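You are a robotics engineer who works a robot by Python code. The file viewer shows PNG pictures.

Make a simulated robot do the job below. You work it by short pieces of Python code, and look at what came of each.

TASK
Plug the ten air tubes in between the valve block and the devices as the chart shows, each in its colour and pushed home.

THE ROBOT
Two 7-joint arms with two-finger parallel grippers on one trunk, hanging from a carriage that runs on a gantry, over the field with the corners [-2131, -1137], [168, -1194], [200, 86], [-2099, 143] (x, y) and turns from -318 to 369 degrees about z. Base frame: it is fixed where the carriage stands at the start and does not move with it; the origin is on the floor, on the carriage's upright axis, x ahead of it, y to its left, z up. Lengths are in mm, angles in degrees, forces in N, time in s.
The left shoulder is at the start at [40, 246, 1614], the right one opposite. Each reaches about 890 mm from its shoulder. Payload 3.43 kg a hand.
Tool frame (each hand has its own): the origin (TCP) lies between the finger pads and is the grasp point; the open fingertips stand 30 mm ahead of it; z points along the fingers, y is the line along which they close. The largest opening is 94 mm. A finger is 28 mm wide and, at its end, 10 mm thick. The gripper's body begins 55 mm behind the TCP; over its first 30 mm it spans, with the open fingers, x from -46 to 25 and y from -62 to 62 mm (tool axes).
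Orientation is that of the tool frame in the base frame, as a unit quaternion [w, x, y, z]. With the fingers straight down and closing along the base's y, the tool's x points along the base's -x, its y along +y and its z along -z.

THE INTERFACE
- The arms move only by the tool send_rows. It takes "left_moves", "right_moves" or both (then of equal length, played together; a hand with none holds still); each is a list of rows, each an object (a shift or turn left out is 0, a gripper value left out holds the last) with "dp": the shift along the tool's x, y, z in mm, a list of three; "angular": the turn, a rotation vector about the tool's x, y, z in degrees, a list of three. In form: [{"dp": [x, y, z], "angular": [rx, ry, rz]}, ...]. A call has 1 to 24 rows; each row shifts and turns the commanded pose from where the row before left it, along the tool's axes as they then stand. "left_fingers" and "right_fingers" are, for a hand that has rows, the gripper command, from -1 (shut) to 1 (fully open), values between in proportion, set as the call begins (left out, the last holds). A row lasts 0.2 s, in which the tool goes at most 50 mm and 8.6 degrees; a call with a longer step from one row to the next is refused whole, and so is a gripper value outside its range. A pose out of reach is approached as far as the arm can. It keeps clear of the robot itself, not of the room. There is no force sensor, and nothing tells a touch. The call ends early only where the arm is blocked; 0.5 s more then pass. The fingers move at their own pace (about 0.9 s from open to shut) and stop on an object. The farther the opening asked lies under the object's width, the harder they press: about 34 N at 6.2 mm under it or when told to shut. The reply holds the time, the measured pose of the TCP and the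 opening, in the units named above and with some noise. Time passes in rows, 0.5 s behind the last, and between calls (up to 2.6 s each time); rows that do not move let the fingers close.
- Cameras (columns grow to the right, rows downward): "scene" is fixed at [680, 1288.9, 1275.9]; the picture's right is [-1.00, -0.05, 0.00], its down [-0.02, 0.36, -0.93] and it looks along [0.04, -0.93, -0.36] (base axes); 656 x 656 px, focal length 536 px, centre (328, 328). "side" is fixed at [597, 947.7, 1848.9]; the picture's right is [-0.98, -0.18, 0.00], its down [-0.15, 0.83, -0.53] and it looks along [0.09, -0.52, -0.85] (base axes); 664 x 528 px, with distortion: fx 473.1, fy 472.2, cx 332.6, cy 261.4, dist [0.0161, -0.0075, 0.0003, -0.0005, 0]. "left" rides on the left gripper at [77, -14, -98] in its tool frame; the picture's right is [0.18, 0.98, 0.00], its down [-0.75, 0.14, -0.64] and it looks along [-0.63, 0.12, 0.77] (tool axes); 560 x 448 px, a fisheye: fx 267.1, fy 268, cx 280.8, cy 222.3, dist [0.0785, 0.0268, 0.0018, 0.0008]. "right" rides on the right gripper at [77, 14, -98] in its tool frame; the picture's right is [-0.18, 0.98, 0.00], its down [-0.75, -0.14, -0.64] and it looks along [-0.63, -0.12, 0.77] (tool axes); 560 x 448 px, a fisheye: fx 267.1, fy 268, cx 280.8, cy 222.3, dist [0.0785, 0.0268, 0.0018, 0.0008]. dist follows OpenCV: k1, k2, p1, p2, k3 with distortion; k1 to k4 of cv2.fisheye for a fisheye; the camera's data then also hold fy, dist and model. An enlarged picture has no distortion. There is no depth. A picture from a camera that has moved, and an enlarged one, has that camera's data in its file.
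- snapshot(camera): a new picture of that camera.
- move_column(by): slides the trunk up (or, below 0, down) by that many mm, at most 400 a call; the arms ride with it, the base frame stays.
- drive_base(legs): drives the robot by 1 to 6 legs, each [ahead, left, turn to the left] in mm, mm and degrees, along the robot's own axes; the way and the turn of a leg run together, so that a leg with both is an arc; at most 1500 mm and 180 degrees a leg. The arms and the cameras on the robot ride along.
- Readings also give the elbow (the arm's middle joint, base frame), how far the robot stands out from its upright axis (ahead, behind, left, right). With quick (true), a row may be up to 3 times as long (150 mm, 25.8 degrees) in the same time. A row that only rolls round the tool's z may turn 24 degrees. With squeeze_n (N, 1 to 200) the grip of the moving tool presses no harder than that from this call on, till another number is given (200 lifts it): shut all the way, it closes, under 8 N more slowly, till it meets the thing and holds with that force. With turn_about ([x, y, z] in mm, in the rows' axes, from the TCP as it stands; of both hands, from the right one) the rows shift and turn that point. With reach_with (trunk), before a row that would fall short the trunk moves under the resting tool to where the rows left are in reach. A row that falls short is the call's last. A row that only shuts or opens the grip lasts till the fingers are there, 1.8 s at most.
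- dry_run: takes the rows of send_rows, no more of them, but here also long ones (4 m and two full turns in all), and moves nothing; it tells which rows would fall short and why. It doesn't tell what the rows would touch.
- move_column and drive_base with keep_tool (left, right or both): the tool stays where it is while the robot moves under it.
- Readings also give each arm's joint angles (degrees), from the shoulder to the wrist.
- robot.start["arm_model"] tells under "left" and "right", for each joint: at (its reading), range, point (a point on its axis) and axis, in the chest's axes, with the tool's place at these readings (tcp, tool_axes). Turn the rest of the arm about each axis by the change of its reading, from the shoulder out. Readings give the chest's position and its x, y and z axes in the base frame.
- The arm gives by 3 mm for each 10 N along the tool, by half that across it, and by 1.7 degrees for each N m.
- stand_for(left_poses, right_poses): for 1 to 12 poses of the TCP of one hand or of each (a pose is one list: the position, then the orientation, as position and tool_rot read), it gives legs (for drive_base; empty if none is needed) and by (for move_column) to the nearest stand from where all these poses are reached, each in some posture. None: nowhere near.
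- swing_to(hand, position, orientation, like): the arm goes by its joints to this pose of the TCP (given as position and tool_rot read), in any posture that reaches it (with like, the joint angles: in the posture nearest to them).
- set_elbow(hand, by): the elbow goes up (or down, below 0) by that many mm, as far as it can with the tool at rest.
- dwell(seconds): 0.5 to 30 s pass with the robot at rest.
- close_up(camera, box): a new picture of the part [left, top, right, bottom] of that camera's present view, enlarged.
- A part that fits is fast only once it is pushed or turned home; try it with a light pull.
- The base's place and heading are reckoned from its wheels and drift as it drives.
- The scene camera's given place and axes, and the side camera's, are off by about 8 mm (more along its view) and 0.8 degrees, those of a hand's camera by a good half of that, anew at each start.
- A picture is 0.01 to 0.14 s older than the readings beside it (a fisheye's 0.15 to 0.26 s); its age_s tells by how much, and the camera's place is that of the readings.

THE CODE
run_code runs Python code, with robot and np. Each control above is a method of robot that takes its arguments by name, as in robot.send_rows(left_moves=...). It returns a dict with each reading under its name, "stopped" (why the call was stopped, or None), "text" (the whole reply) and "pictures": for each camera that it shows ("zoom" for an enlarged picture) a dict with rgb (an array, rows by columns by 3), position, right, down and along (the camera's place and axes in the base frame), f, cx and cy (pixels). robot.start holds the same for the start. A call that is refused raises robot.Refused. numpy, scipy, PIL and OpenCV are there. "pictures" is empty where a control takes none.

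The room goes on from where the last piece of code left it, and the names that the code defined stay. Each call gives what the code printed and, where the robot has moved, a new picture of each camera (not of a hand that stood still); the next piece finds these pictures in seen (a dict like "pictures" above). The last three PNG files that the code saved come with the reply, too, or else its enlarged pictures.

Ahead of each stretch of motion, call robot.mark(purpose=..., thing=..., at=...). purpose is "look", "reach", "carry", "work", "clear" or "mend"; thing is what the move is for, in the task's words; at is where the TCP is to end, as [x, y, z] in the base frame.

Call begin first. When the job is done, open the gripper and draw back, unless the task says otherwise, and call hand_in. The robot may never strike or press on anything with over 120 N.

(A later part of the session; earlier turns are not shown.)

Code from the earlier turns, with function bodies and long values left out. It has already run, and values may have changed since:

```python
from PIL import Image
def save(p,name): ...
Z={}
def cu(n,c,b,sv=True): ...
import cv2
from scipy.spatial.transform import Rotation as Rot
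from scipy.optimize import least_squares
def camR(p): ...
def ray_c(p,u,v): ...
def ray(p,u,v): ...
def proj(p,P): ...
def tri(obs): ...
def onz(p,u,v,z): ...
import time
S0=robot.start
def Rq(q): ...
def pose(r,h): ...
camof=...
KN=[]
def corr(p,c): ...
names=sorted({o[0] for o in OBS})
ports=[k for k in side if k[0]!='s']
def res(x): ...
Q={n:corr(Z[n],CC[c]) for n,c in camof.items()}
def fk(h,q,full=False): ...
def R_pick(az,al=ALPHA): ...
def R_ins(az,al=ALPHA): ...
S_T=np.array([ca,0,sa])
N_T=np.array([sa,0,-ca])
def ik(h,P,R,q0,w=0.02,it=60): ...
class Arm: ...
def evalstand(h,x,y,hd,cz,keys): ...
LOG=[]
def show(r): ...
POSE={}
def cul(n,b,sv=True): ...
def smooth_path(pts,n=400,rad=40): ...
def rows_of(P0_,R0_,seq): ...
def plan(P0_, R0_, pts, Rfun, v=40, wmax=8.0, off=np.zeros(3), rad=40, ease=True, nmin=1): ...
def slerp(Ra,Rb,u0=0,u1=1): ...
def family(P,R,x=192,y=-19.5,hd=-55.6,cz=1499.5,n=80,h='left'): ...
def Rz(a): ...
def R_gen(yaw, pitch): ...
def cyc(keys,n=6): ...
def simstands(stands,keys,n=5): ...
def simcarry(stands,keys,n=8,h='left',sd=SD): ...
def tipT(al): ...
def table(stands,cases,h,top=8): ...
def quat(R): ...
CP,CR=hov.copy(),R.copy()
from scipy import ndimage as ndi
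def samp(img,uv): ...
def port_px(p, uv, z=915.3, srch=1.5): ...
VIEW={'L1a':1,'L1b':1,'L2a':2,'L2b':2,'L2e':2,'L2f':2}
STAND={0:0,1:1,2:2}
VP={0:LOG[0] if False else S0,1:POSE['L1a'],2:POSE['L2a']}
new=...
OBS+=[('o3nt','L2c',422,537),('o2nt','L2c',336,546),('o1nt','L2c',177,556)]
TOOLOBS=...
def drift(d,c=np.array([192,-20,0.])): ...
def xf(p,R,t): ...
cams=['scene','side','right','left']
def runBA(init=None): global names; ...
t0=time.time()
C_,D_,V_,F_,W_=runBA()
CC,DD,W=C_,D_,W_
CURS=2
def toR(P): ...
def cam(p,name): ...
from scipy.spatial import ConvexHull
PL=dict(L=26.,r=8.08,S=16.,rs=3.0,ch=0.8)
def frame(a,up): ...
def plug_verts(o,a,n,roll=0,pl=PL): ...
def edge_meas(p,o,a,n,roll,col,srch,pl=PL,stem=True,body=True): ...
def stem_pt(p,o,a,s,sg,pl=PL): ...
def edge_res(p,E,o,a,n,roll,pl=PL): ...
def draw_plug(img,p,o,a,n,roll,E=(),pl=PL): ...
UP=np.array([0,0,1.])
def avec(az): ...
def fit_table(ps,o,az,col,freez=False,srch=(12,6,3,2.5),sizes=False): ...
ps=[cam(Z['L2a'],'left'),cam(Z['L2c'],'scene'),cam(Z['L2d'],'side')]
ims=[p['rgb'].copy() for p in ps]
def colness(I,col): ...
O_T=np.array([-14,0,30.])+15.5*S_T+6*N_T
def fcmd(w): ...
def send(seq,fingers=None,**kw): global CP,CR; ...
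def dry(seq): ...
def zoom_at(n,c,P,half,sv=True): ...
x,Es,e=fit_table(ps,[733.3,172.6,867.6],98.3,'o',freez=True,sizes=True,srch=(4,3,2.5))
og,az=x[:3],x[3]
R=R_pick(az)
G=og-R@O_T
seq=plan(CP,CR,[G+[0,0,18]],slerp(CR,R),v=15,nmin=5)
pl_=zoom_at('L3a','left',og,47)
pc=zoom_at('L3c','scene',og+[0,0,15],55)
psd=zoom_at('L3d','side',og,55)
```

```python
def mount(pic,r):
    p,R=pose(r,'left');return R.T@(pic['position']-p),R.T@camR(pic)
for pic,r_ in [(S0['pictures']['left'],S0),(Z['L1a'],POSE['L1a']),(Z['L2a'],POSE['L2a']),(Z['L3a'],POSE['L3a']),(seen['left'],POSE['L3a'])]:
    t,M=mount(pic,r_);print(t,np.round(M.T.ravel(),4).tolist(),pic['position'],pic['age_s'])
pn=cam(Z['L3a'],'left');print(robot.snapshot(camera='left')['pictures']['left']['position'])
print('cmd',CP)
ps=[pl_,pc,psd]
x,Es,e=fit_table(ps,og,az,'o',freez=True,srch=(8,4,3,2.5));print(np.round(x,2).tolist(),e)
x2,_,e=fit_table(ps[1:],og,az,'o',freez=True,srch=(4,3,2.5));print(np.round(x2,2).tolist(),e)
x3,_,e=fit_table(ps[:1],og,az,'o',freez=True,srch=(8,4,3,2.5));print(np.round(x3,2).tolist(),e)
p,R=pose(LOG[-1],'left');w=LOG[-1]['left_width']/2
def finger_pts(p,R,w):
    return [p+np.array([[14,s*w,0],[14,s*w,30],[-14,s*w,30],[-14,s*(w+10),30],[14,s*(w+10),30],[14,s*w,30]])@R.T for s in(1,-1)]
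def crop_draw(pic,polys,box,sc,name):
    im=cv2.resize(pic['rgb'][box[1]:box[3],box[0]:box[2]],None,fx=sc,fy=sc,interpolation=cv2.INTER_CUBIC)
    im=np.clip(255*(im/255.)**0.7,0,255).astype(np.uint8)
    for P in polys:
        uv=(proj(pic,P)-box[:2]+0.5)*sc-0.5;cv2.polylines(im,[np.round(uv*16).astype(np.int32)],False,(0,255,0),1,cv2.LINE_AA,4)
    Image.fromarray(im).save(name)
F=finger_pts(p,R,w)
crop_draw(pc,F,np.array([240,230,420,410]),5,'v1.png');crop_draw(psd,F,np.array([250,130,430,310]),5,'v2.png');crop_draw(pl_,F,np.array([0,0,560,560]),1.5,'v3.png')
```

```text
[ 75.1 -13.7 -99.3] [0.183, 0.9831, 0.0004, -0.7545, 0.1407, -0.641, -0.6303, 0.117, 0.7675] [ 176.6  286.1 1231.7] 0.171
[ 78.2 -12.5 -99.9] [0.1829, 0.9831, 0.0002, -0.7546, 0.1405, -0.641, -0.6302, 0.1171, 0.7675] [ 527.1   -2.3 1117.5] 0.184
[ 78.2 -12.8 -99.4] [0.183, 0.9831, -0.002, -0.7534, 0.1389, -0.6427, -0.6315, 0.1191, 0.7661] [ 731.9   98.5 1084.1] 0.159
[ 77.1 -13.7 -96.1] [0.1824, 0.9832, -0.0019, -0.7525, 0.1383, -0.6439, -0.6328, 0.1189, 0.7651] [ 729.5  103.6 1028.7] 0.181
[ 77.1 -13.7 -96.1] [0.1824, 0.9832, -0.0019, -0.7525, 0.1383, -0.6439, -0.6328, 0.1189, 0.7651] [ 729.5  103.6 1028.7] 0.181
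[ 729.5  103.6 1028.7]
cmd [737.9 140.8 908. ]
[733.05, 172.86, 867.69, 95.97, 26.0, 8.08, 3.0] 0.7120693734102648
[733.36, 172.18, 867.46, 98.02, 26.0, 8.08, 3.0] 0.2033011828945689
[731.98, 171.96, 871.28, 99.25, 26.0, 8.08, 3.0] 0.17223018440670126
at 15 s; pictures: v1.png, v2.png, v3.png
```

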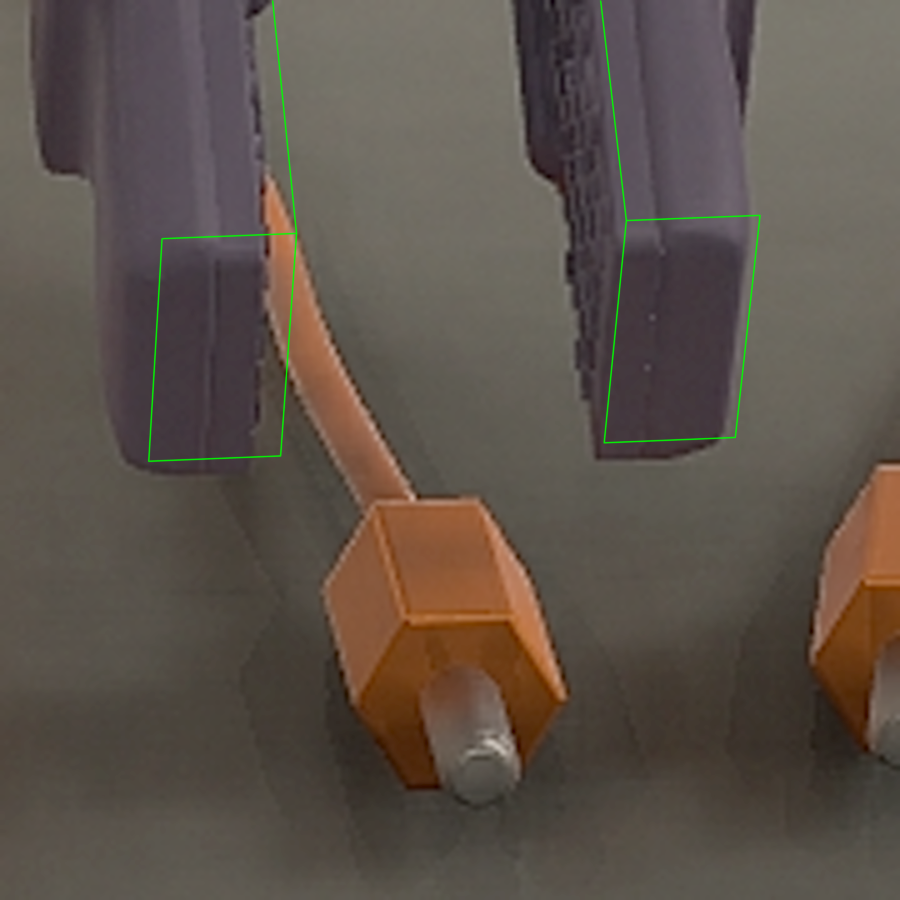

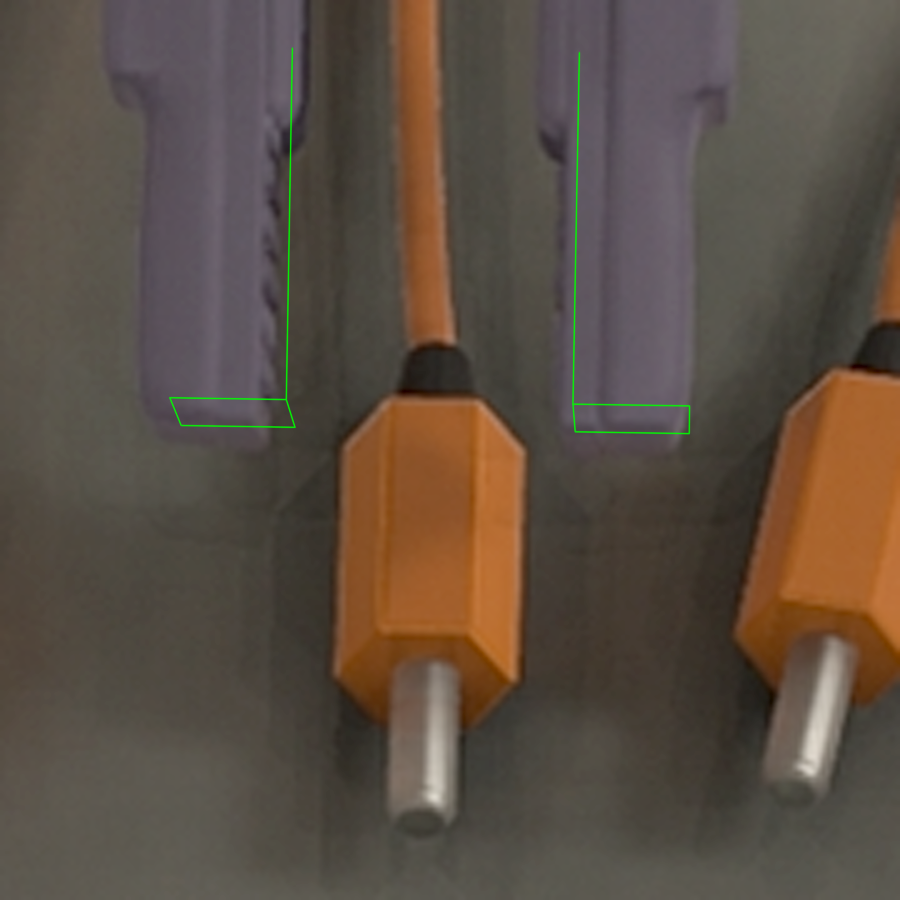

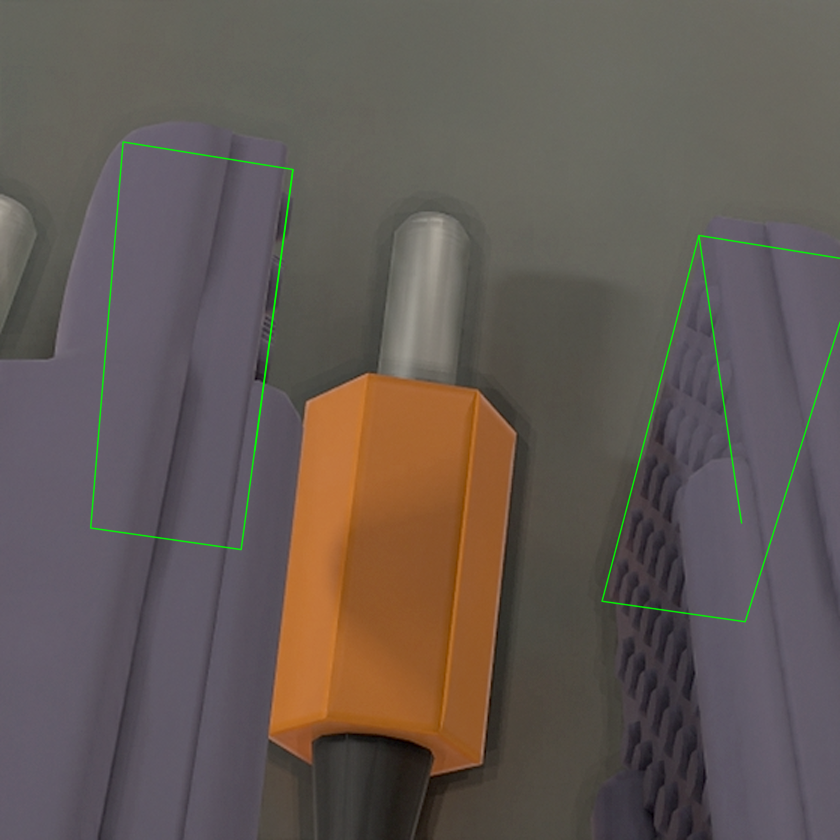

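```python
G2=G+[-1.3,-0.2,-1.0]
r=send(plan(CP,CR,[G2],slerp(CR,CR),v=10,nmin=3))
ZB=[228,138,322,232]
def handzoom(n,box=None,sv=True):
    cul(n,box or ZB,sv);camof[n]='left';CMD[n]=(CP.copy(),CR.copy());return Z[n]
CMD={}
handzoom('L4a',sv=False);pc0=zoom_at('L4c','scene',og+[0,0,15],55,False)
r=send([(CP,CR)],-1)
handzoom('L5a');pc=zoom_at('L5c','scene',og+[0,0,15],55,False);psd=zoom_at('L5d','side',og,55,False)
def side_by(ims,name): 
    h=max(i.shape[0] for i in ims);Image.fromarray(np.hstack([np.pad(i,((0,h-i.shape[0]),(0,0),(0,0))) for i in ims])).save(name)
def crop_at(p,P,half,sc,g=0.75):
    u,v=np.round(proj(p,P)[0]).astype(int);im=np.pad(p['rgb'],((half,half),(half,half),(0,0)))[v:v+2*half,u:u+2*half]
    return np.clip(255*(cv2.resize(im,None,fx=sc,fy=sc,interpolation=cv2.INTER_CUBIC)/255.)**g,0,255).astype(np.uint8)
side_by([Z['L4a']['rgb'],Z['L5a']['rgb']],'v1.png');side_by([crop_at(pc0,og,80,3),crop_at(pc,og,80,3),crop_at(psd,og,80,3)],'v2.png')
```

```text
t 15.7 stopped None pos [736.9, 140.7, 890.3] q [-0.351, 0.58, 0.67, 0.302] w 24.6 J [6.2, 55.5, -85.9, 50.2, -64.8, 2.7, 85.7] chest [191.2, -20.2, 1535.2]
   err [0.3 0.1 1.3] [0.15, 0.17, 0.08]
t 16.6 stopped None pos [736.9, 140.8, 890.3] q [-0.351, 0.581, 0.67, 0.302] w 14.5 J [6.2, 55.4, -85.9, 50.2, -64.8, 2.7, 85.7] chest [191.2, -20.2, 1535.1]
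   err [0.3 0.2 1.3] [0.11, 0.2, 0.01]
at 17 s; pictures: scene, left, side, L5a.png, v1.png, v2.png
```

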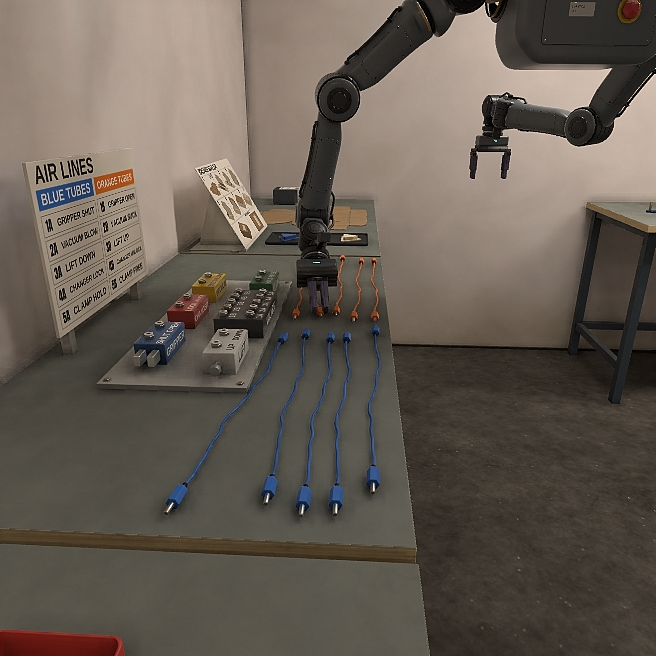

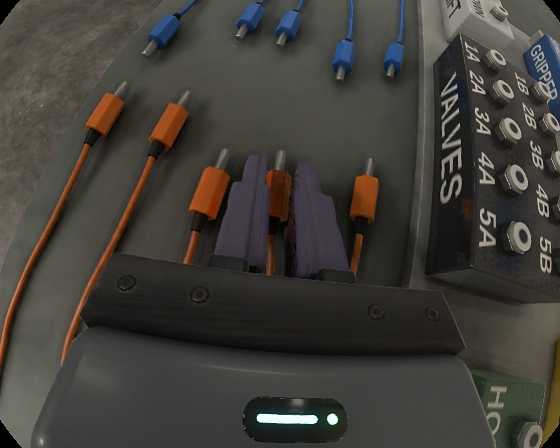

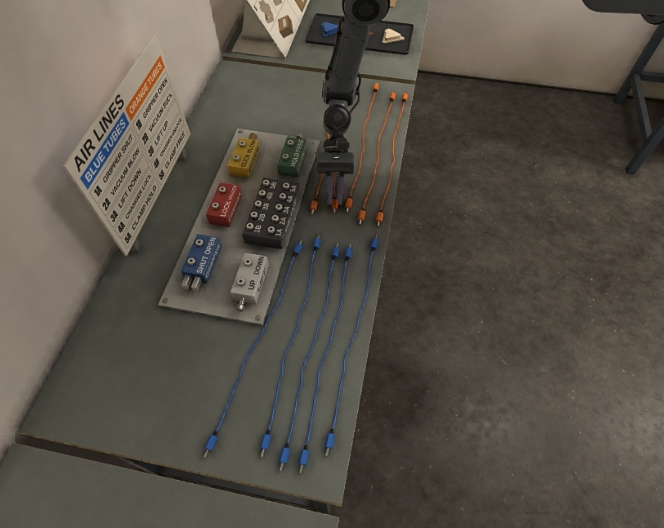

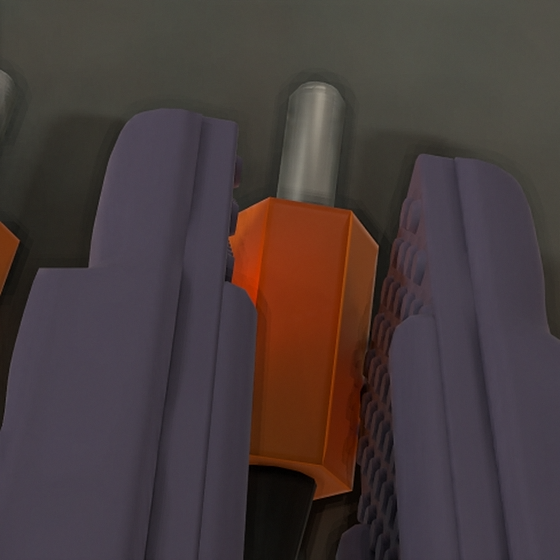

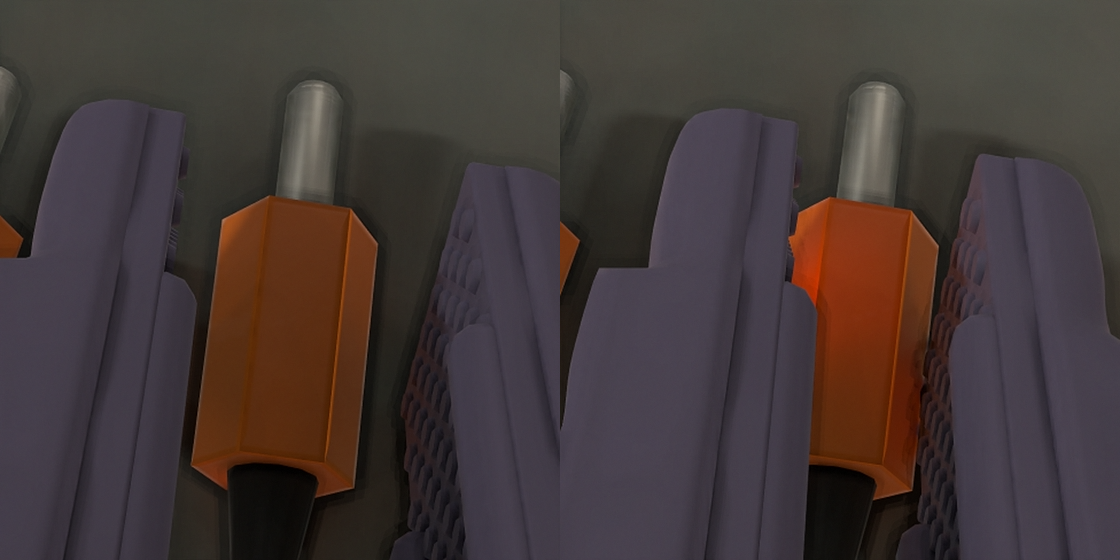

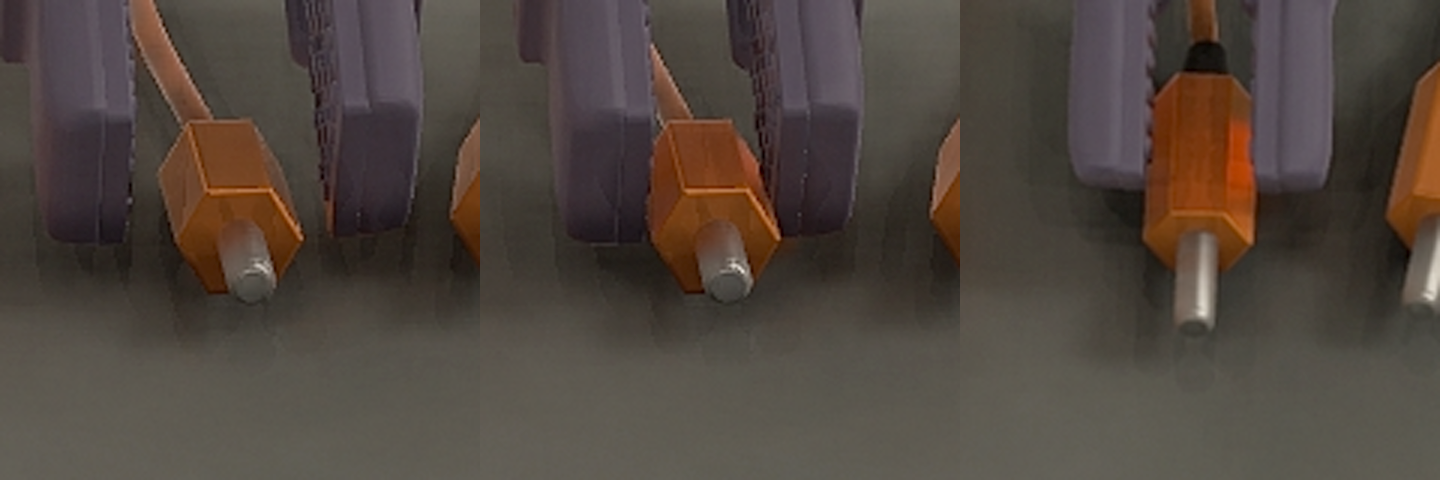

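```python
MT=np.array([77,-14,-98.]);MR=mount(S0['pictures']['left'],S0)[1]
def hcam(n,tool=False):
    # hand picture placed by the commanded pose (or in the tool frame)
    P,R=(np.zeros(3),np.eye(3)) if tool else CMD[n]
    p=dict(Z[n]);p['position']=P+R@MT;p['right'],p['down'],p['along']=(R@MR).T
    return corr(p,CC['left'])
print(Z['L4a']['position'],Z['L5a']['position'],CMD['L4a'][0]+CMD['L4a'][1]@MT,np.round(np.degrees(Rot.from_matrix(camR(Z['L4a']).T@CMD['L4a'][1]@MR).as_rotvec()),2).tolist())
for n in['L4a','L5a']:
    xa,Es,e=fit_table([hcam(n)],G2+CR@O_T,az,'o',freez=True,srch=(12,6,3,2.5));print(n,np.round(xa,2).tolist(),e,'tool',CR.T@(xa[:3]-CP),'nominal',O_T)
    xa,Es,e=fit_table([hcam(n)],G2+CR@O_T,az,'o',freez=False,srch=(12,6,3,2.5),sizes=True);print(n,np.round(xa,2).tolist(),e,'tool',CR.T@(xa[:3]-CP))
def Rfun2(y0,p0,y1,p1,u0=0.,u1=1.,Ra=None,Rb=None):
    Ea=R_gen(y0,p0).T@Ra if Ra is not None else np.eye(3);Eb=R_gen(y1,p1).T@Rb if Rb is not None else np.eye(3);E=slerp(Ea,Eb,u0,u1)
    def f(u):
        v=np.clip((u-u0)/(u1-u0),0,1);return R_gen(y0+(y1-y0)*v,p0+(p1-p0)*v)@E(u)
    return f
prt=toR(W['5B']);print(prt)
O0=CP+CR@O_T;Oh=prt+[0,0,15.5+9]
seq=plan(CP,CR,[O0+[10,0,75],Oh+[-25,0,35],Oh],Rfun2(az,55,150,-35,0.06,0.9,Ra=CR),off=O_T,v=35,rad=45)
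print(dry(seq));print(np.array([p+R@O_T for p,R in seq]))
```

```text
[ 728.8  102.8 1008.8] [ 728.8  103.  1008.8] [ 727.9  102.8 1008.3] [-0.05, 0.06, -0.14]
L4a [731.4, 173.89, 863.46, 98.39, 26.0, 8.08, 3.0] 0.2231844582761437 tool [-1.6 -0.3 42.3] nominal [-0.2  0.  39.3]
L4a [731.35, 172.52, 866.32, 98.39, 26.72, 7.94, 2.95] 0.13410538321043358 tool [-0.  -0.6 39.5]
L5a [731.23, 170.75, 869.26, 97.02, 26.0, 8.08, 3.0] 0.47987201034037247 tool [ 1.4 -1.  36.4] nominal [-0.2  0.  39.3]
L5a [732.24, 172.81, 866.32, 97.71, 27.07, 7.12, 3.05] 0.2509649222814449 tool [ 0.1  0.3 39.7]
[917.6 157.  918.7]
16 every row is in reach
True
[[734.1 172.3 882.2]
 [736.2 172.3 897.8]
 [739.1 172.2 913.3]
 [745.7 171.7 927.5]
 [756.6 170.7 938.8]
 [770.1 169.4 946.8]
 [784.9 167.9 951.8]
 [800.2 166.4 955.6]
 [815.4 164.8 959.3]
 [830.7 163.3 963. ]
 [845.9 161.7 966.8]
 [861.3 160.2 970. ]
 [876.9 158.7 971.6]
 [892.4 157.5 969.5]
 [908.  157.  956.6]
 [917.6 157.  943.2]]
at 17 s; pictures: scene, side
```

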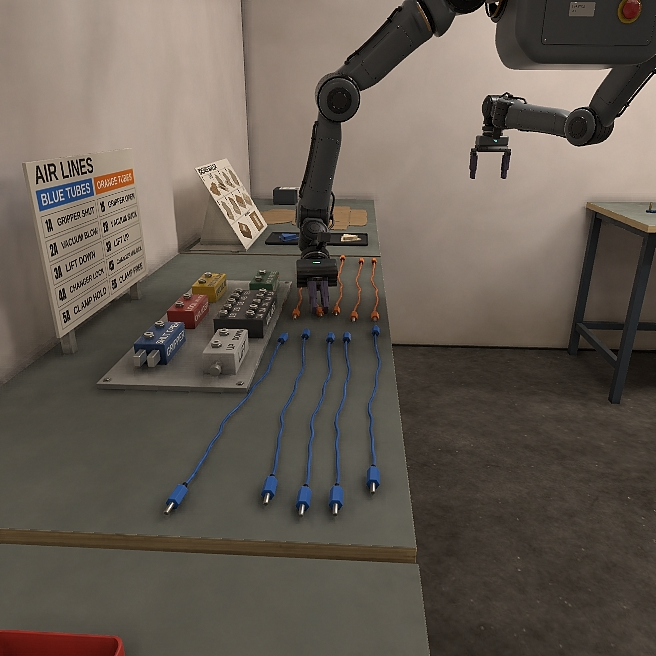

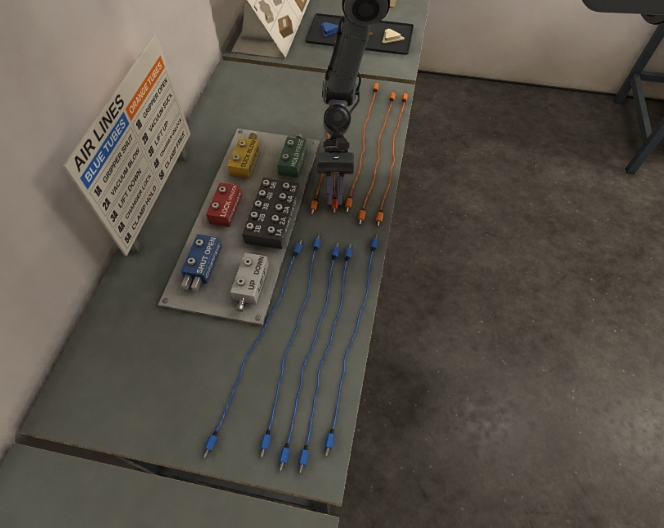

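```python
PL.update(r=7.96,L=26.7,rs=2.95)
Rf=seq[-1][1]
robot.mark(purpose='carry',thing='orange tube to valve port 5B',at=(prt-Rf@O_T).tolist())
r=send(seq)
handzoom('L6a',[228,110,322,204]);pc=zoom_at('L6c','scene',prt+[0,0,15],55,False);psd=zoom_at('L6d','side',prt,55,False)
handzoom('L6b',[170,40,420,260],False)
side_by([crop_at(pc,prt+[0,0,15],130,2.5),crop_at(psd,prt+[0,0,15],130,2.5)],'v2.png');save(Z['L6b'],'v3.png')
```

```text
t 20.2 stopped None pos [900.4, 168.1, 976.2] q [0.29, 0.248, 0.921, -0.078] w 14.5 J [-33.0, 71.7, -97.0, 63.5, 57.3, -25.5, 148.4] chest [192.7, -19.8, 1531.4]
   err [ 2.5 -0.2  1. ] [0.03, 0.04, -0.14]
at 20 s; pictures: scene, left, side, L6a.png, v2.png, v3.png
```

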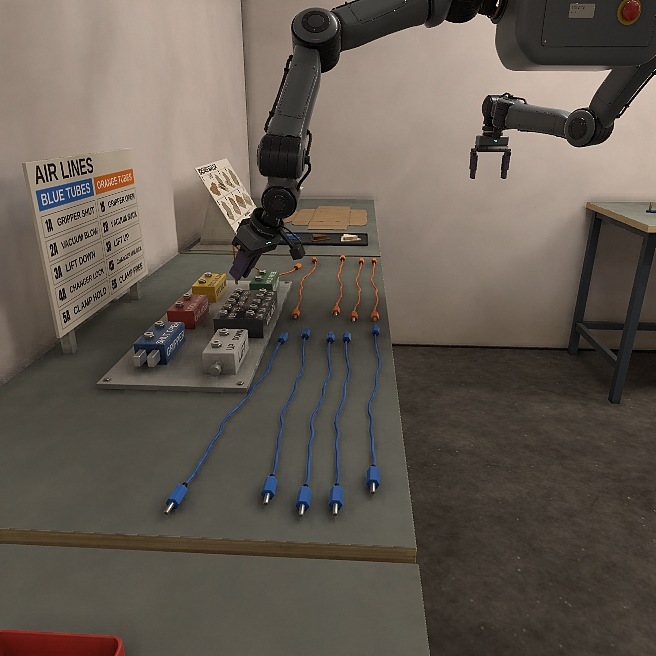

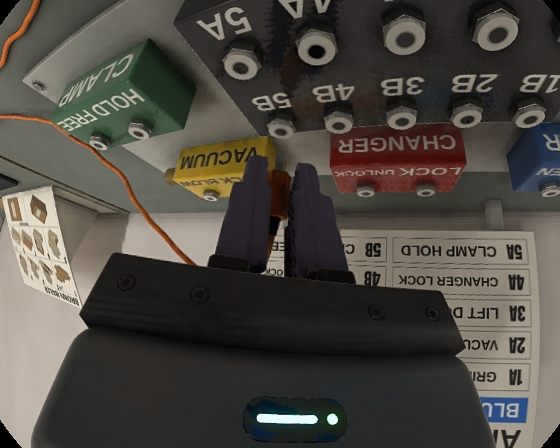

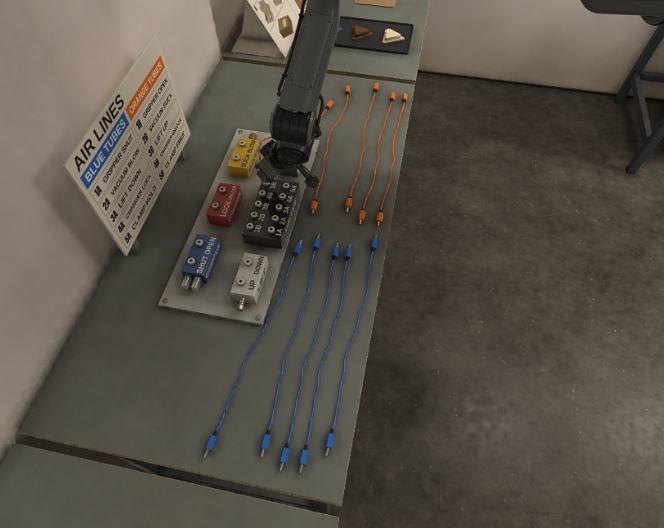

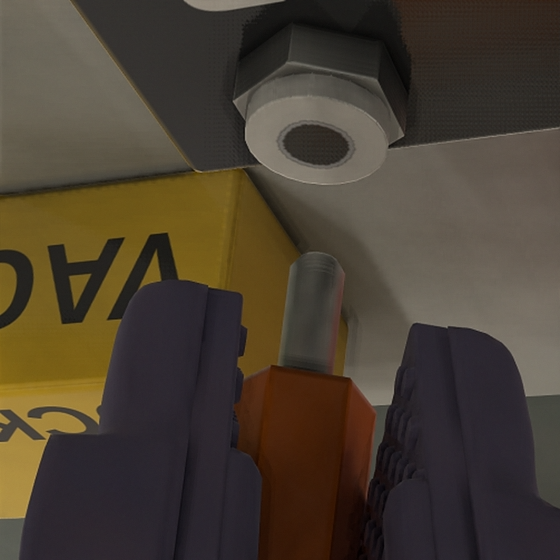

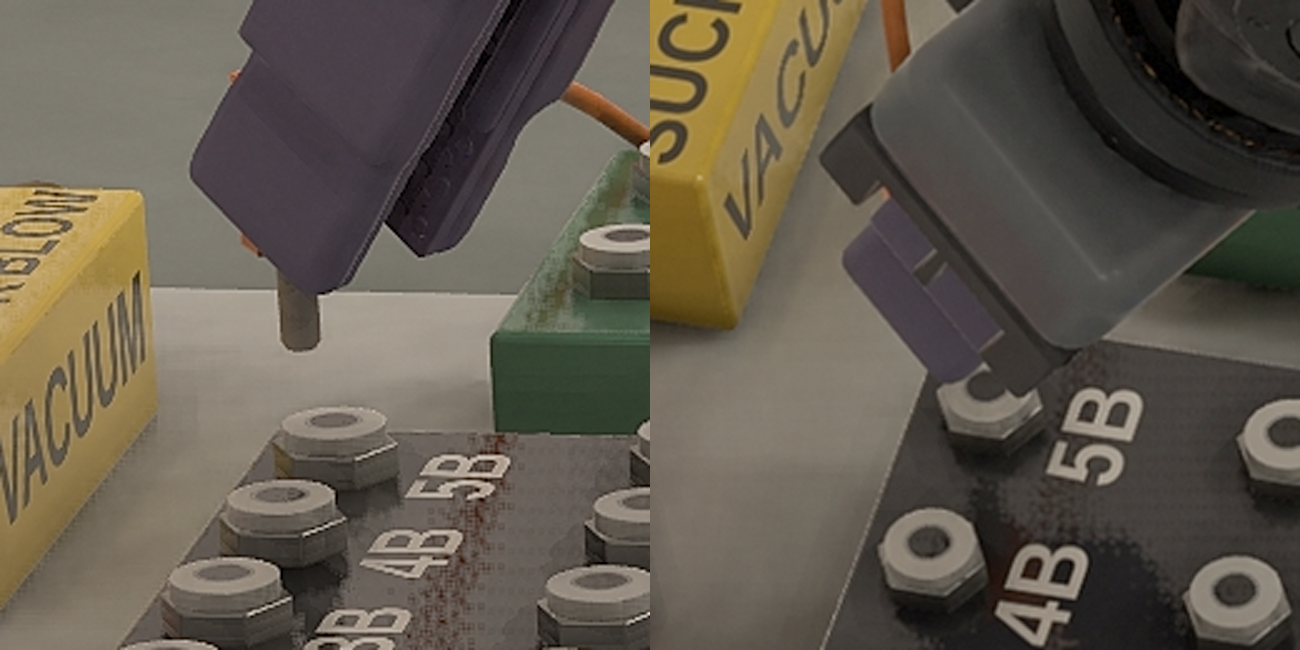

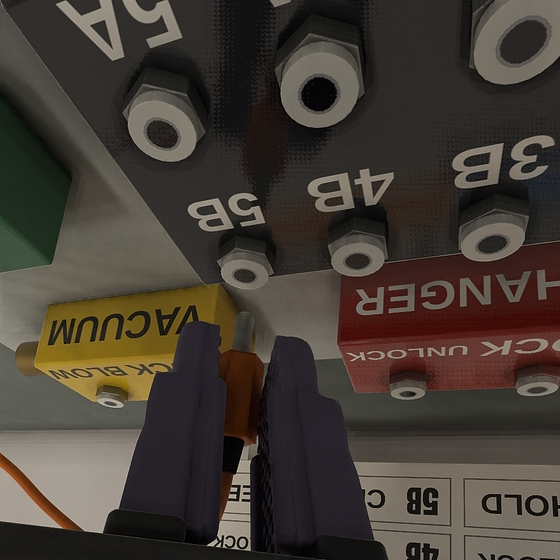

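```python
handzoom('L6e',[330,0,560,230],False);handzoom('L6f',[70,90,250,230],False)
def detect_ports(p,keys,Wp,maxshift=3.0,init=None,vis=None):
    out={}
    for k in keys:
        X=(Wp[k]-p['position'])@camR(p)
        if X[2]<20: continue
        uv=proj(p,Wp[k])[0];H,Wd=p['rgb'].shape[:2];ed=proj(p,Wp[k]+np.array([[5,0,0],[-5,0,0],[0,5,0],[0,-5,0]]))
        if ed.min()<3 or ed[:,0].max()>Wd-3 or ed[:,1].max()>H-3: continue
        # coarse search: dark centre, bright ring
        g=np.arange(-maxshift,maxshift+.01,0.4);gx,gy=np.meshgrid(g,g);Cs=Wp[k]+np.c_[gx.ravel(),gy.ravel(),0*gx.ravel()]
        th=np.linspace(0,2*np.pi,16,endpoint=False);D=np.c_[np.cos(th),np.sin(th),0*th]
        def ring(r): return samp(p['rgb'],proj(p,(Cs[:,None]+D*r).reshape(-1,3)).reshape(len(Cs),-1,2)).mean(-1)
        sc=np.minimum(ring(4.6),ring(6.2))-ring(2.4);sc=np.sort(sc,1)[:,2:].mean(1);i=sc.argmax()
        if sc[i]<14: continue
        px,rad,e=port_px(p,proj(p,Cs[i])[0],Wp[k][2],0.9)
        if abs(rad-3.66)<0.2 and e<0.11: out[k]=px
    return out
WR={k:toR(W[k]) for k in ports}
def locate(ns,maxshift=6,verbose=True,prior=(3,0.25),x0=None):
    # correction (rotation about the camera, shift) of the commanded hand pose from the ports in view
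    ps=[hcam(n) for n in ns];c=ps[0]['position'];x=np.zeros(6) if x0 is None else x0.copy()
    def T(x): R=Rot.from_rotvec(np.radians(x[:3])).as_matrix();return R,c-R@c+x[3:]
    for ms in(maxshift,1.6):
        det=[detect_ports(xf(p,*T(x)),ports,WR,ms) for p in ps]
        f=lambda x:np.concatenate([((proj(xf(p,*T(x)),[WR[k] for k in d])-np.array(list(d.values())))/0.35).ravel() for p,d in zip(ps,det) if d]+[x[:3]/prior[1],x[3:]/prior[0]])
        so=least_squares(f,x,loss='soft_l1');x=so.x
    if verbose: print('locate',[list(d) for d in det],np.round(x,2).tolist(),'rms px',round(float(np.sqrt(np.mean(so.fun[:-6]**2))*.35),2))
    return T(x),det,x
T6,det,x6=locate(['L6a','L6b','L6e','L6f'],9)
print('TCP shift',T6[0]@CP+T6[1]-CP)
for n,d in zip(['L6a','L6b','L6e','L6f'],det):
    for k,px in d.items(): print(n,k,proj(xf(hcam(n),*T6),WR[k])[0]-px)
```

```text
locate [['5B'], ['LOCK', 'UNLOCK', '4A', '5A', '3B', '4B', '5B'], ['SHUT', 'OPEN', 'LOCK', 'UNLOCK', '1A', '2A', '3A', '4A', '1B', '2B', '3B', '4B'], ['HOLD', 'FREE', '5A']] [-0.27, -0.02, -0.32, 2.84, 2.42, 4.13] rms px 0.42
TCP shift [2.6 1.6 4.4]
L6a 5B [-0.8  0.4]
L6b LOCK [-0.8 -0.2]
L6b UNLOCK [ 0.  -0.2]
L6b 4A [-0. -0.]
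L6b 5A [ 0.4 -0.8]
L6b 3B [-0.3 -0.1]
L6b 4B [-0.4  0.1]
L6b 5B [-0.1  0.2]
L6e SHUT [ 1.  -0.3]
L6e OPEN [-0.1 -0.2]
L6e LOCK [-0.3  0.1]
L6e UNLOCK [ 0.3 -0. ]
L6e 1A [ 0.  -0.1]
L6e 2A [0.6 0.1]
L6e 3A [0.2 0.3]
L6e 4A [0.2 0.1]
L6e 1B [-0.2  0.1]
L6e 2B [-0.1  0.1]
L6e 3B [0.  0.1]
L6e 4B [-0.   0.2]
L6f HOLD [1.4 0.2]
L6f FREE [-0.  -0.2]
L6f 5A [ 0.6 -1. ]
at 20 s; pictures: 071_zoom.png, 072_zoom.png
```

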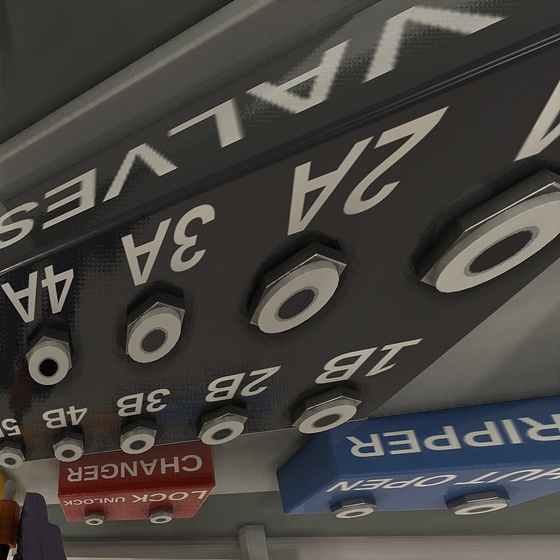

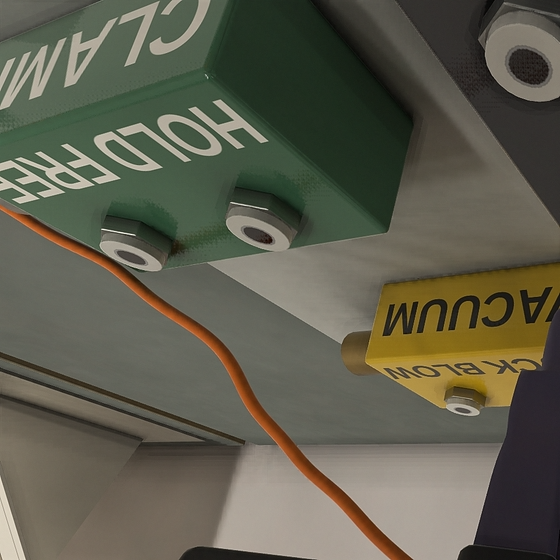

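```python
def stem_verts(tip,a,n):
    b=np.cross(a,n);th=np.linspace(0,2*np.pi,36,endpoint=False);D=np.cos(th)[:,None]*b+np.sin(th)[:,None]*n
    return np.r_[tip+D*2.1,tip-a*0.9+D*2.95,tip-a*11+D*2.95]
def stem_edges(p,tip,a,n,srch,smax=11):
    V=stem_verts(tip,a,n);uv=proj(p,V);hv=ConvexHull(uv).vertices;cen=uv.mean(0);E=[]
    for i,j in zip(hv,np.roll(hv,-1)):
        if i>=72 and j>=72: continue
        d=uv[j]-uv[i];L=np.linalg.norm(d)
        if L<1e-6: continue
        d/=L;nn=np.array([d[1],-d[0]])
        if nn@(uv[i]-cen)<0: nn=-nn
        long=(i>=72 or j>=72)
        for t in (np.linspace(0.05,0.95,12) if long else [0.5]):
            if long and (tip-(V[i]+t*(V[j]-V[i])))@a>smax: continue
            x=uv[i]+t*(uv[j]-uv[i]);ss=np.arange(-srch-1,srch+1.01,0.25)
            c=np.mean([samp(p['rgb'],x+ss[:,None]*nn+e*d) for e in((-1.5,-.5,.5,1.5) if long else(-.5,.5))],0);g=np.linalg.norm(ndi.gaussian_filter1d(c,3,axis=0,order=1,mode='nearest'),axis=1);k=g.argmax()
            if 3<k<len(ss)-4 and g[k]>0.7: E.append((i,j,t,x+ss[k]*nn,nn,1.0))
    return E
def stem_res(p,E,tip,a,n):
    if not E: return np.zeros(0)
    V=stem_verts(tip,a,n);P=np.array([V[i]+t*(V[j]-V[i]) for i,j,t,*_ in E])
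    return ((proj(p,P)-np.array([e[3] for e in E]))*np.array([e[4] for e in E])).sum(1)
def fit_stem(ps,tip,a,n,srch=(5,3,2),sig=(3,3,3),asig=1.0,smax=None):
    b=np.cross(a,n);x=np.zeros(5)
    def un(x):
        aa=a+np.radians(x[3])*n+np.radians(x[4])*b;aa,nn,_=frame(aa,n);return tip+x[0]*a+x[1]*n+x[2]*b,aa,nn
    for s in srch:
        Es=[stem_edges(p,*un(x),s*(1 if i==0 else 0.8),11 if smax is None else smax[i]) for i,p in enumerate(ps)]
        so=least_squares(lambda y:np.concatenate([stem_res(p,E,*un(y)) for p,E in zip(ps,Es)]+[y[:3]/np.array(sig)*0.5,y[3:]/asig*0.5]),x,loss='cauchy',f_scale=max(.5,s/4));x=so.x
    return un(x),x,Es,float(np.median(np.abs(so.fun[:-5]))) if len(so.fun)>5 else 9
def draw_stem(p,tip,a,n,E,half,sc,extra=(),cen=None):
    cen=tip if cen is None else cen
    u,v=np.round(proj(p,cen)[0]).astype(int);im=crop_at(p,cen,half,sc);f=lambda uv:(np.asarray(uv)-[u-half,v-half]+0.5)*sc-0.5
    uv=proj(p,stem_verts(tip,a,n));cv2.polylines(im,[np.round(f(uv[ConvexHull(uv).vertices])*16).astype(np.int32)],True,(0,255,0),1,cv2.LINE_AA,4)
    for P in extra: cv2.polylines(im,[np.round(f(proj(p,P))*16).astype(np.int32)],False,(0,255,255),1,cv2.LINE_AA,4)
    for e in E: cv2.circle(im,tuple(int(t) for t in np.round(f(e[3]))),1,(255,0,255),-1)
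    return im
def circ(c,r): th=np.linspace(0,2*np.pi,40);return c+r*np.c_[np.cos(th),np.sin(th),0*th]
def pin(p,keys):
    # shift a fixed camera's picture so that it agrees with the ports in it
    d=detect_ports(p,keys,WR,2.5)
    if not d: print('no ports for pin');return p
    e=np.array([px-proj(p,WR[k])[0] for k,px in d.items()]);m=np.median(e,0);print('pin',len(d),np.round(m,2).tolist(),'sd',np.round(e.std(0),2).tolist())
    q=dict(p);q['cx']+=m[0];q['cy']+=m[1];return q
pcs=pin(pc,ports);ph=xf(hcam('L6a'),*T6)
Rt=T6[0]@CR;Pt=T6[0]@CP+T6[1]
# in-hand at the grasp, on the bench
ht=hcam('L5a',True);(tipA,aA,nA),x,Es,e=fit_stem([ht],np.array([0,-0.3,39.6])+15.5*S_T,S_T,N_T,srch=(10,5,3,2),sig=(3,.01,3));print('at grasp',tipA,x,e)
ht6=hcam('L6a',True);(tipB,aB,nB),x,EsB,e=fit_stem([ht6],tipA,aA,nA,sig=(3,.01,3));print('now',tipB,x,e)
(tw,aw,nw),x,Ew,e=fit_stem([ph,pcs],Pt+Rt@tipB,Rt@aB,Rt@nB,srch=(8,5,3,2),smax=(11,6));print('two cams',tw,x,e,'tool',Rt.T@(tw-Pt),np.round(aw,3).tolist(),'port',WR['5B'])
side_by([draw_stem(ht,tipA,aA,nA,Es[0],90,2.5),draw_stem(ph,tw,aw,nw,Ew[0],90,2.5),draw_stem(pcs,tw,aw,nw,Ew[1],45,5,[circ(WR['5B'],3.66)])],'v1.png')
```

```text
pin 14 [0.46, -0.84] sd [0.62, 0.4]
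at grasp [ 8.9 -0.4 52.3] [-0.   0.  -0.1 -0.   0.3] 0.1738104512464673
now [ 9.  -0.4 52.4] [ 0.2  0.   0.  -0.4  0.2] 0.23879673405568755
two cams [921.6 157.1 930.5] [ 1.1 -1.9  0.2 -0.7  0.1] 0.3631533629626242 tool [ 8.1 -0.2 54.4] [0.021, -0.005, -1.0] port [917.6 157.  918.7]
at 20 s; pictures: v1.png
```

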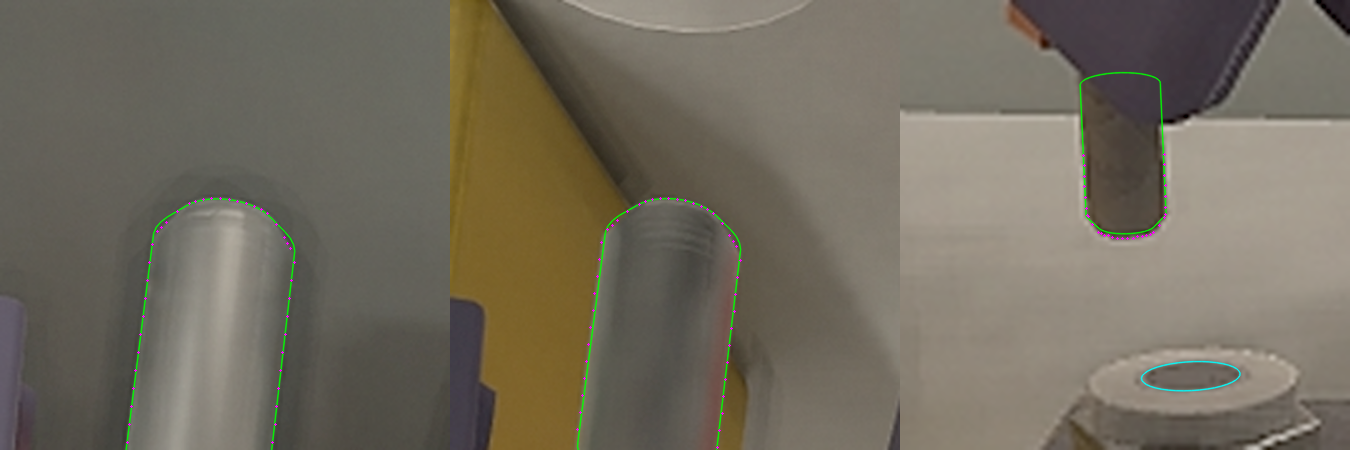

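```python
TIPH=Rt.T@(tw-Pt)+0.3*np.array([-0.4,0,0.9])
d=WR['5B']+[0,0,3]-(Pt+Rt@TIPH);print(d)
r=send(plan(CP,CR,[CP+d],slerp(CR,CR),v=6,nmin=2))
def look_hand(tag,wide=True):
    ns=[tag+'a'];handzoom(tag+'a',[228,110,322,204],False)
    if wide:
        for s,b in(('b',[170,10,420,240]),('e',[330,0,560,230]),('f',[20,20,250,240])): handzoom(tag+s,b,False);ns.append(tag+s)
    return ns
ns=look_hand('L7');pc=zoom_at('L7c','scene',prt+[0,0,15],55,False)
T7,det,x7=locate(ns,2.5,x0=x6);Rt=T7[0]@CR;Pt=T7[0]@CP+T7[1];print('tip by hand cam',Pt+Rt@TIPH-WR['5B'])
pcs=pin(pc,['5B','4B','3B','5A','4A']);ph=xf(hcam('L7a'),*T7)
(tw,aw,nw),x,Ew,e=fit_stem([ph,pcs],Pt+Rt@TIPH,Rt@aB,Rt@nB,srch=(3,2,2),smax=(11,6),asig=0.3);print('two cams',tw-WR['5B'],x,e,'tool',Rt.T@(tw-Pt))
side_by([draw_stem(ph,tw,aw,nw,Ew[0],110,2.5,[circ(WR['5B'],3.66),circ(tw*[1,1,0]+[0,0,WR['5B'][2]],2.95)]),draw_stem(pcs,tw,aw,nw,Ew[1],45,6,[circ(WR['5B'],3.66)])],'v1.png')
```

```text
[-4.3 -0.  -8.7]
t 21.0 stopped None pos [895.0, 167.5, 967.7] q [0.289, 0.248, 0.921, -0.078] w 14.5 J [-32.6, 70.6, -96.5, 62.8, 56.7, -25.6, 147.9] chest [192.7, -19.8, 1531.3]
   err [ 1.4 -0.8  1.1] [0.06, 0.14, -0.15]
locate [['5B'], ['LOCK', 'UNLOCK', '3A', '4A', '5A', '3B', '4B', '5B'], ['SHUT', 'LOCK', 'UNLOCK', '1A', '2A', '3A', '4A', '1B', '2B', '3B', '4B'], ['BLOW', 'HOLD']] [-0.15, 0.04, -0.32, 3.67, 1.24, 3.46] rms px 0.35
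tip by hand cam [ 0.7 -1.   2.1]
pin 3 [0.36, -0.58] sd [0.07, 0.13]
two cams [-0.4 -0.5  2.8] [-0.7  1.2 -0.1 -0.  -0. ] 0.31622308983075265 tool [ 8.6 -0.3 53.4]
at 21 s; pictures: scene, left, side, v1.png
```

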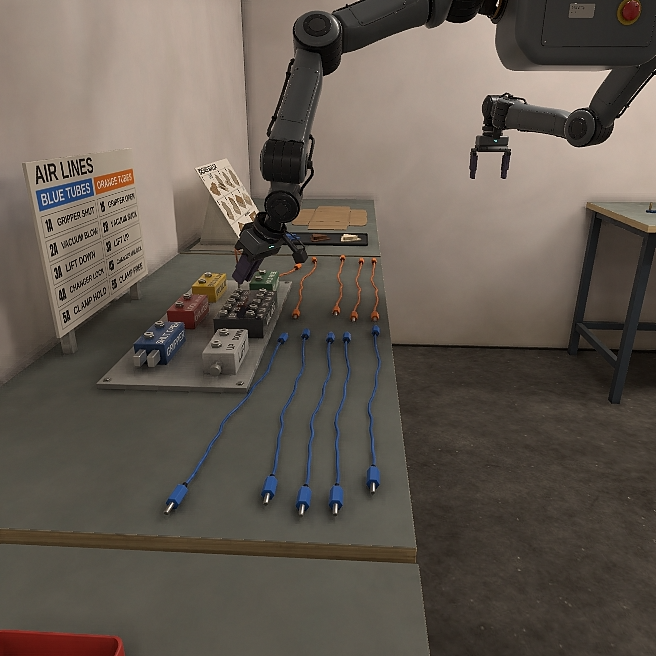

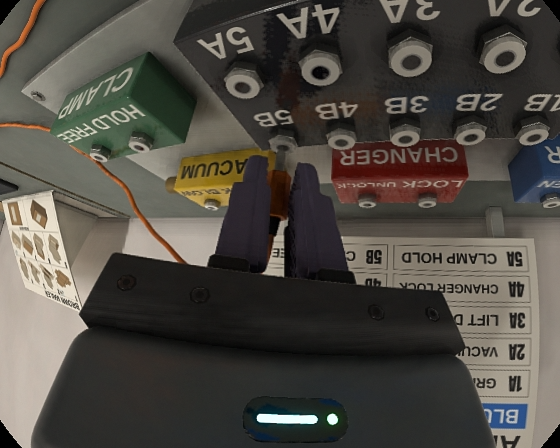

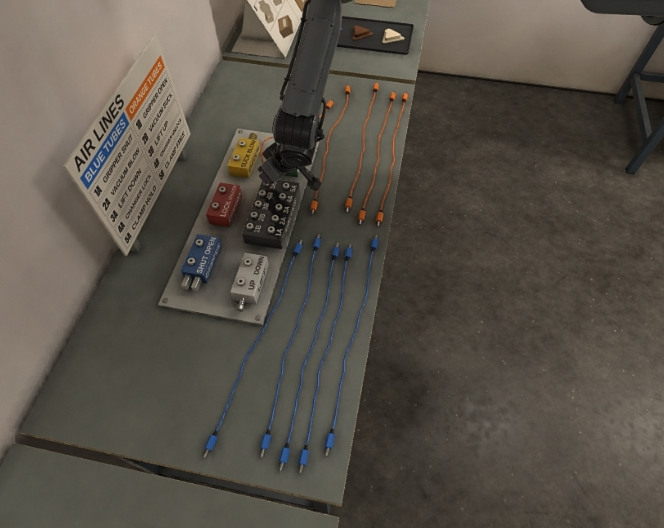

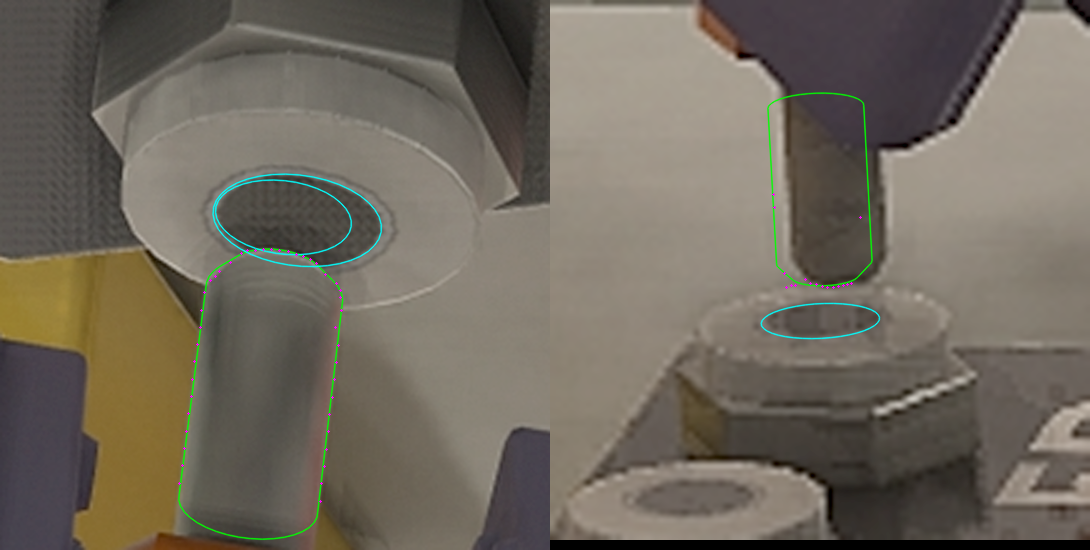

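```python
r=robot.dwell(seconds=0.5);show(r);print(pose(r,'left')[0]-CP)
ns=look_hand('L8');pc=zoom_at('L8c','scene',prt+[0,0,15],55,False)
T8,det,x8=locate(ns,3,x0=x7);Rt=T8[0]@CR;Pt=T8[0]@CP+T8[1];print('TCP shift',Pt-CP,'tip by hand cam',Pt+Rt@tipB-WR['5B'])
pcs=pin(pc,['5B','4B','3B','5A','4A']);ph=xf(hcam('L8a'),*T8)
(tw,aw,nw),x,Ew,e=fit_stem([ph,pcs],Pt+Rt@tipB,Rt@aB,Rt@nB,srch=(6,4,3,2),smax=(11,6),asig=0.3);print('two cams',tw-WR['5B'],x,e,'tool',Rt.T@(tw-Pt))
side_by([draw_stem(ph,tw,aw,nw,Ew[0],110,2.5,[circ(WR['5B'],3.66),circ(tw*[1,1,0]+[0,0,WR['5B'][2]],2.95)]),draw_stem(pcs,tw,aw,nw,Ew[1],45,6,[circ(WR['5B'],3.66)])],'v1.png')
```

```text
t 21.5 stopped None pos [894.6, 167.8, 967.6] q [0.289, 0.248, 0.921, -0.078] w 14.5 J [-32.6, 70.5, -96.5, 62.8, 56.7, -25.6, 147.9] chest [192.7, -19.8, 1531.3]
[ 1.  -0.5  1. ]
locate [['5B'], ['LOCK', 'UNLOCK', 'BLOW', '3A', '4A', '5A', '3B', '4B', '5B'], ['OPEN', 'LOCK', '1A', '2A', '3A', '4A', '1B', '2B', '3B', '4B', '5B'], ['HOLD']] [-0.12, 0.05, -0.35, 2.88, 1.35, 2.94] rms px 0.31
TCP shift [2.5 0.6 3. ] tip by hand cam [-2.  -0.   2.8]
pin 3 [0.38, -0.8] sd [0.16, 0.13]
two cams [-1.9 -0.1  2.6] [ 0.1 -0.2  0.  -0.  -0.1] 0.17547409294328425 tool [ 8.9 -0.4 52.6]
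at 22 s; pictures: scene, side, v1.png
```

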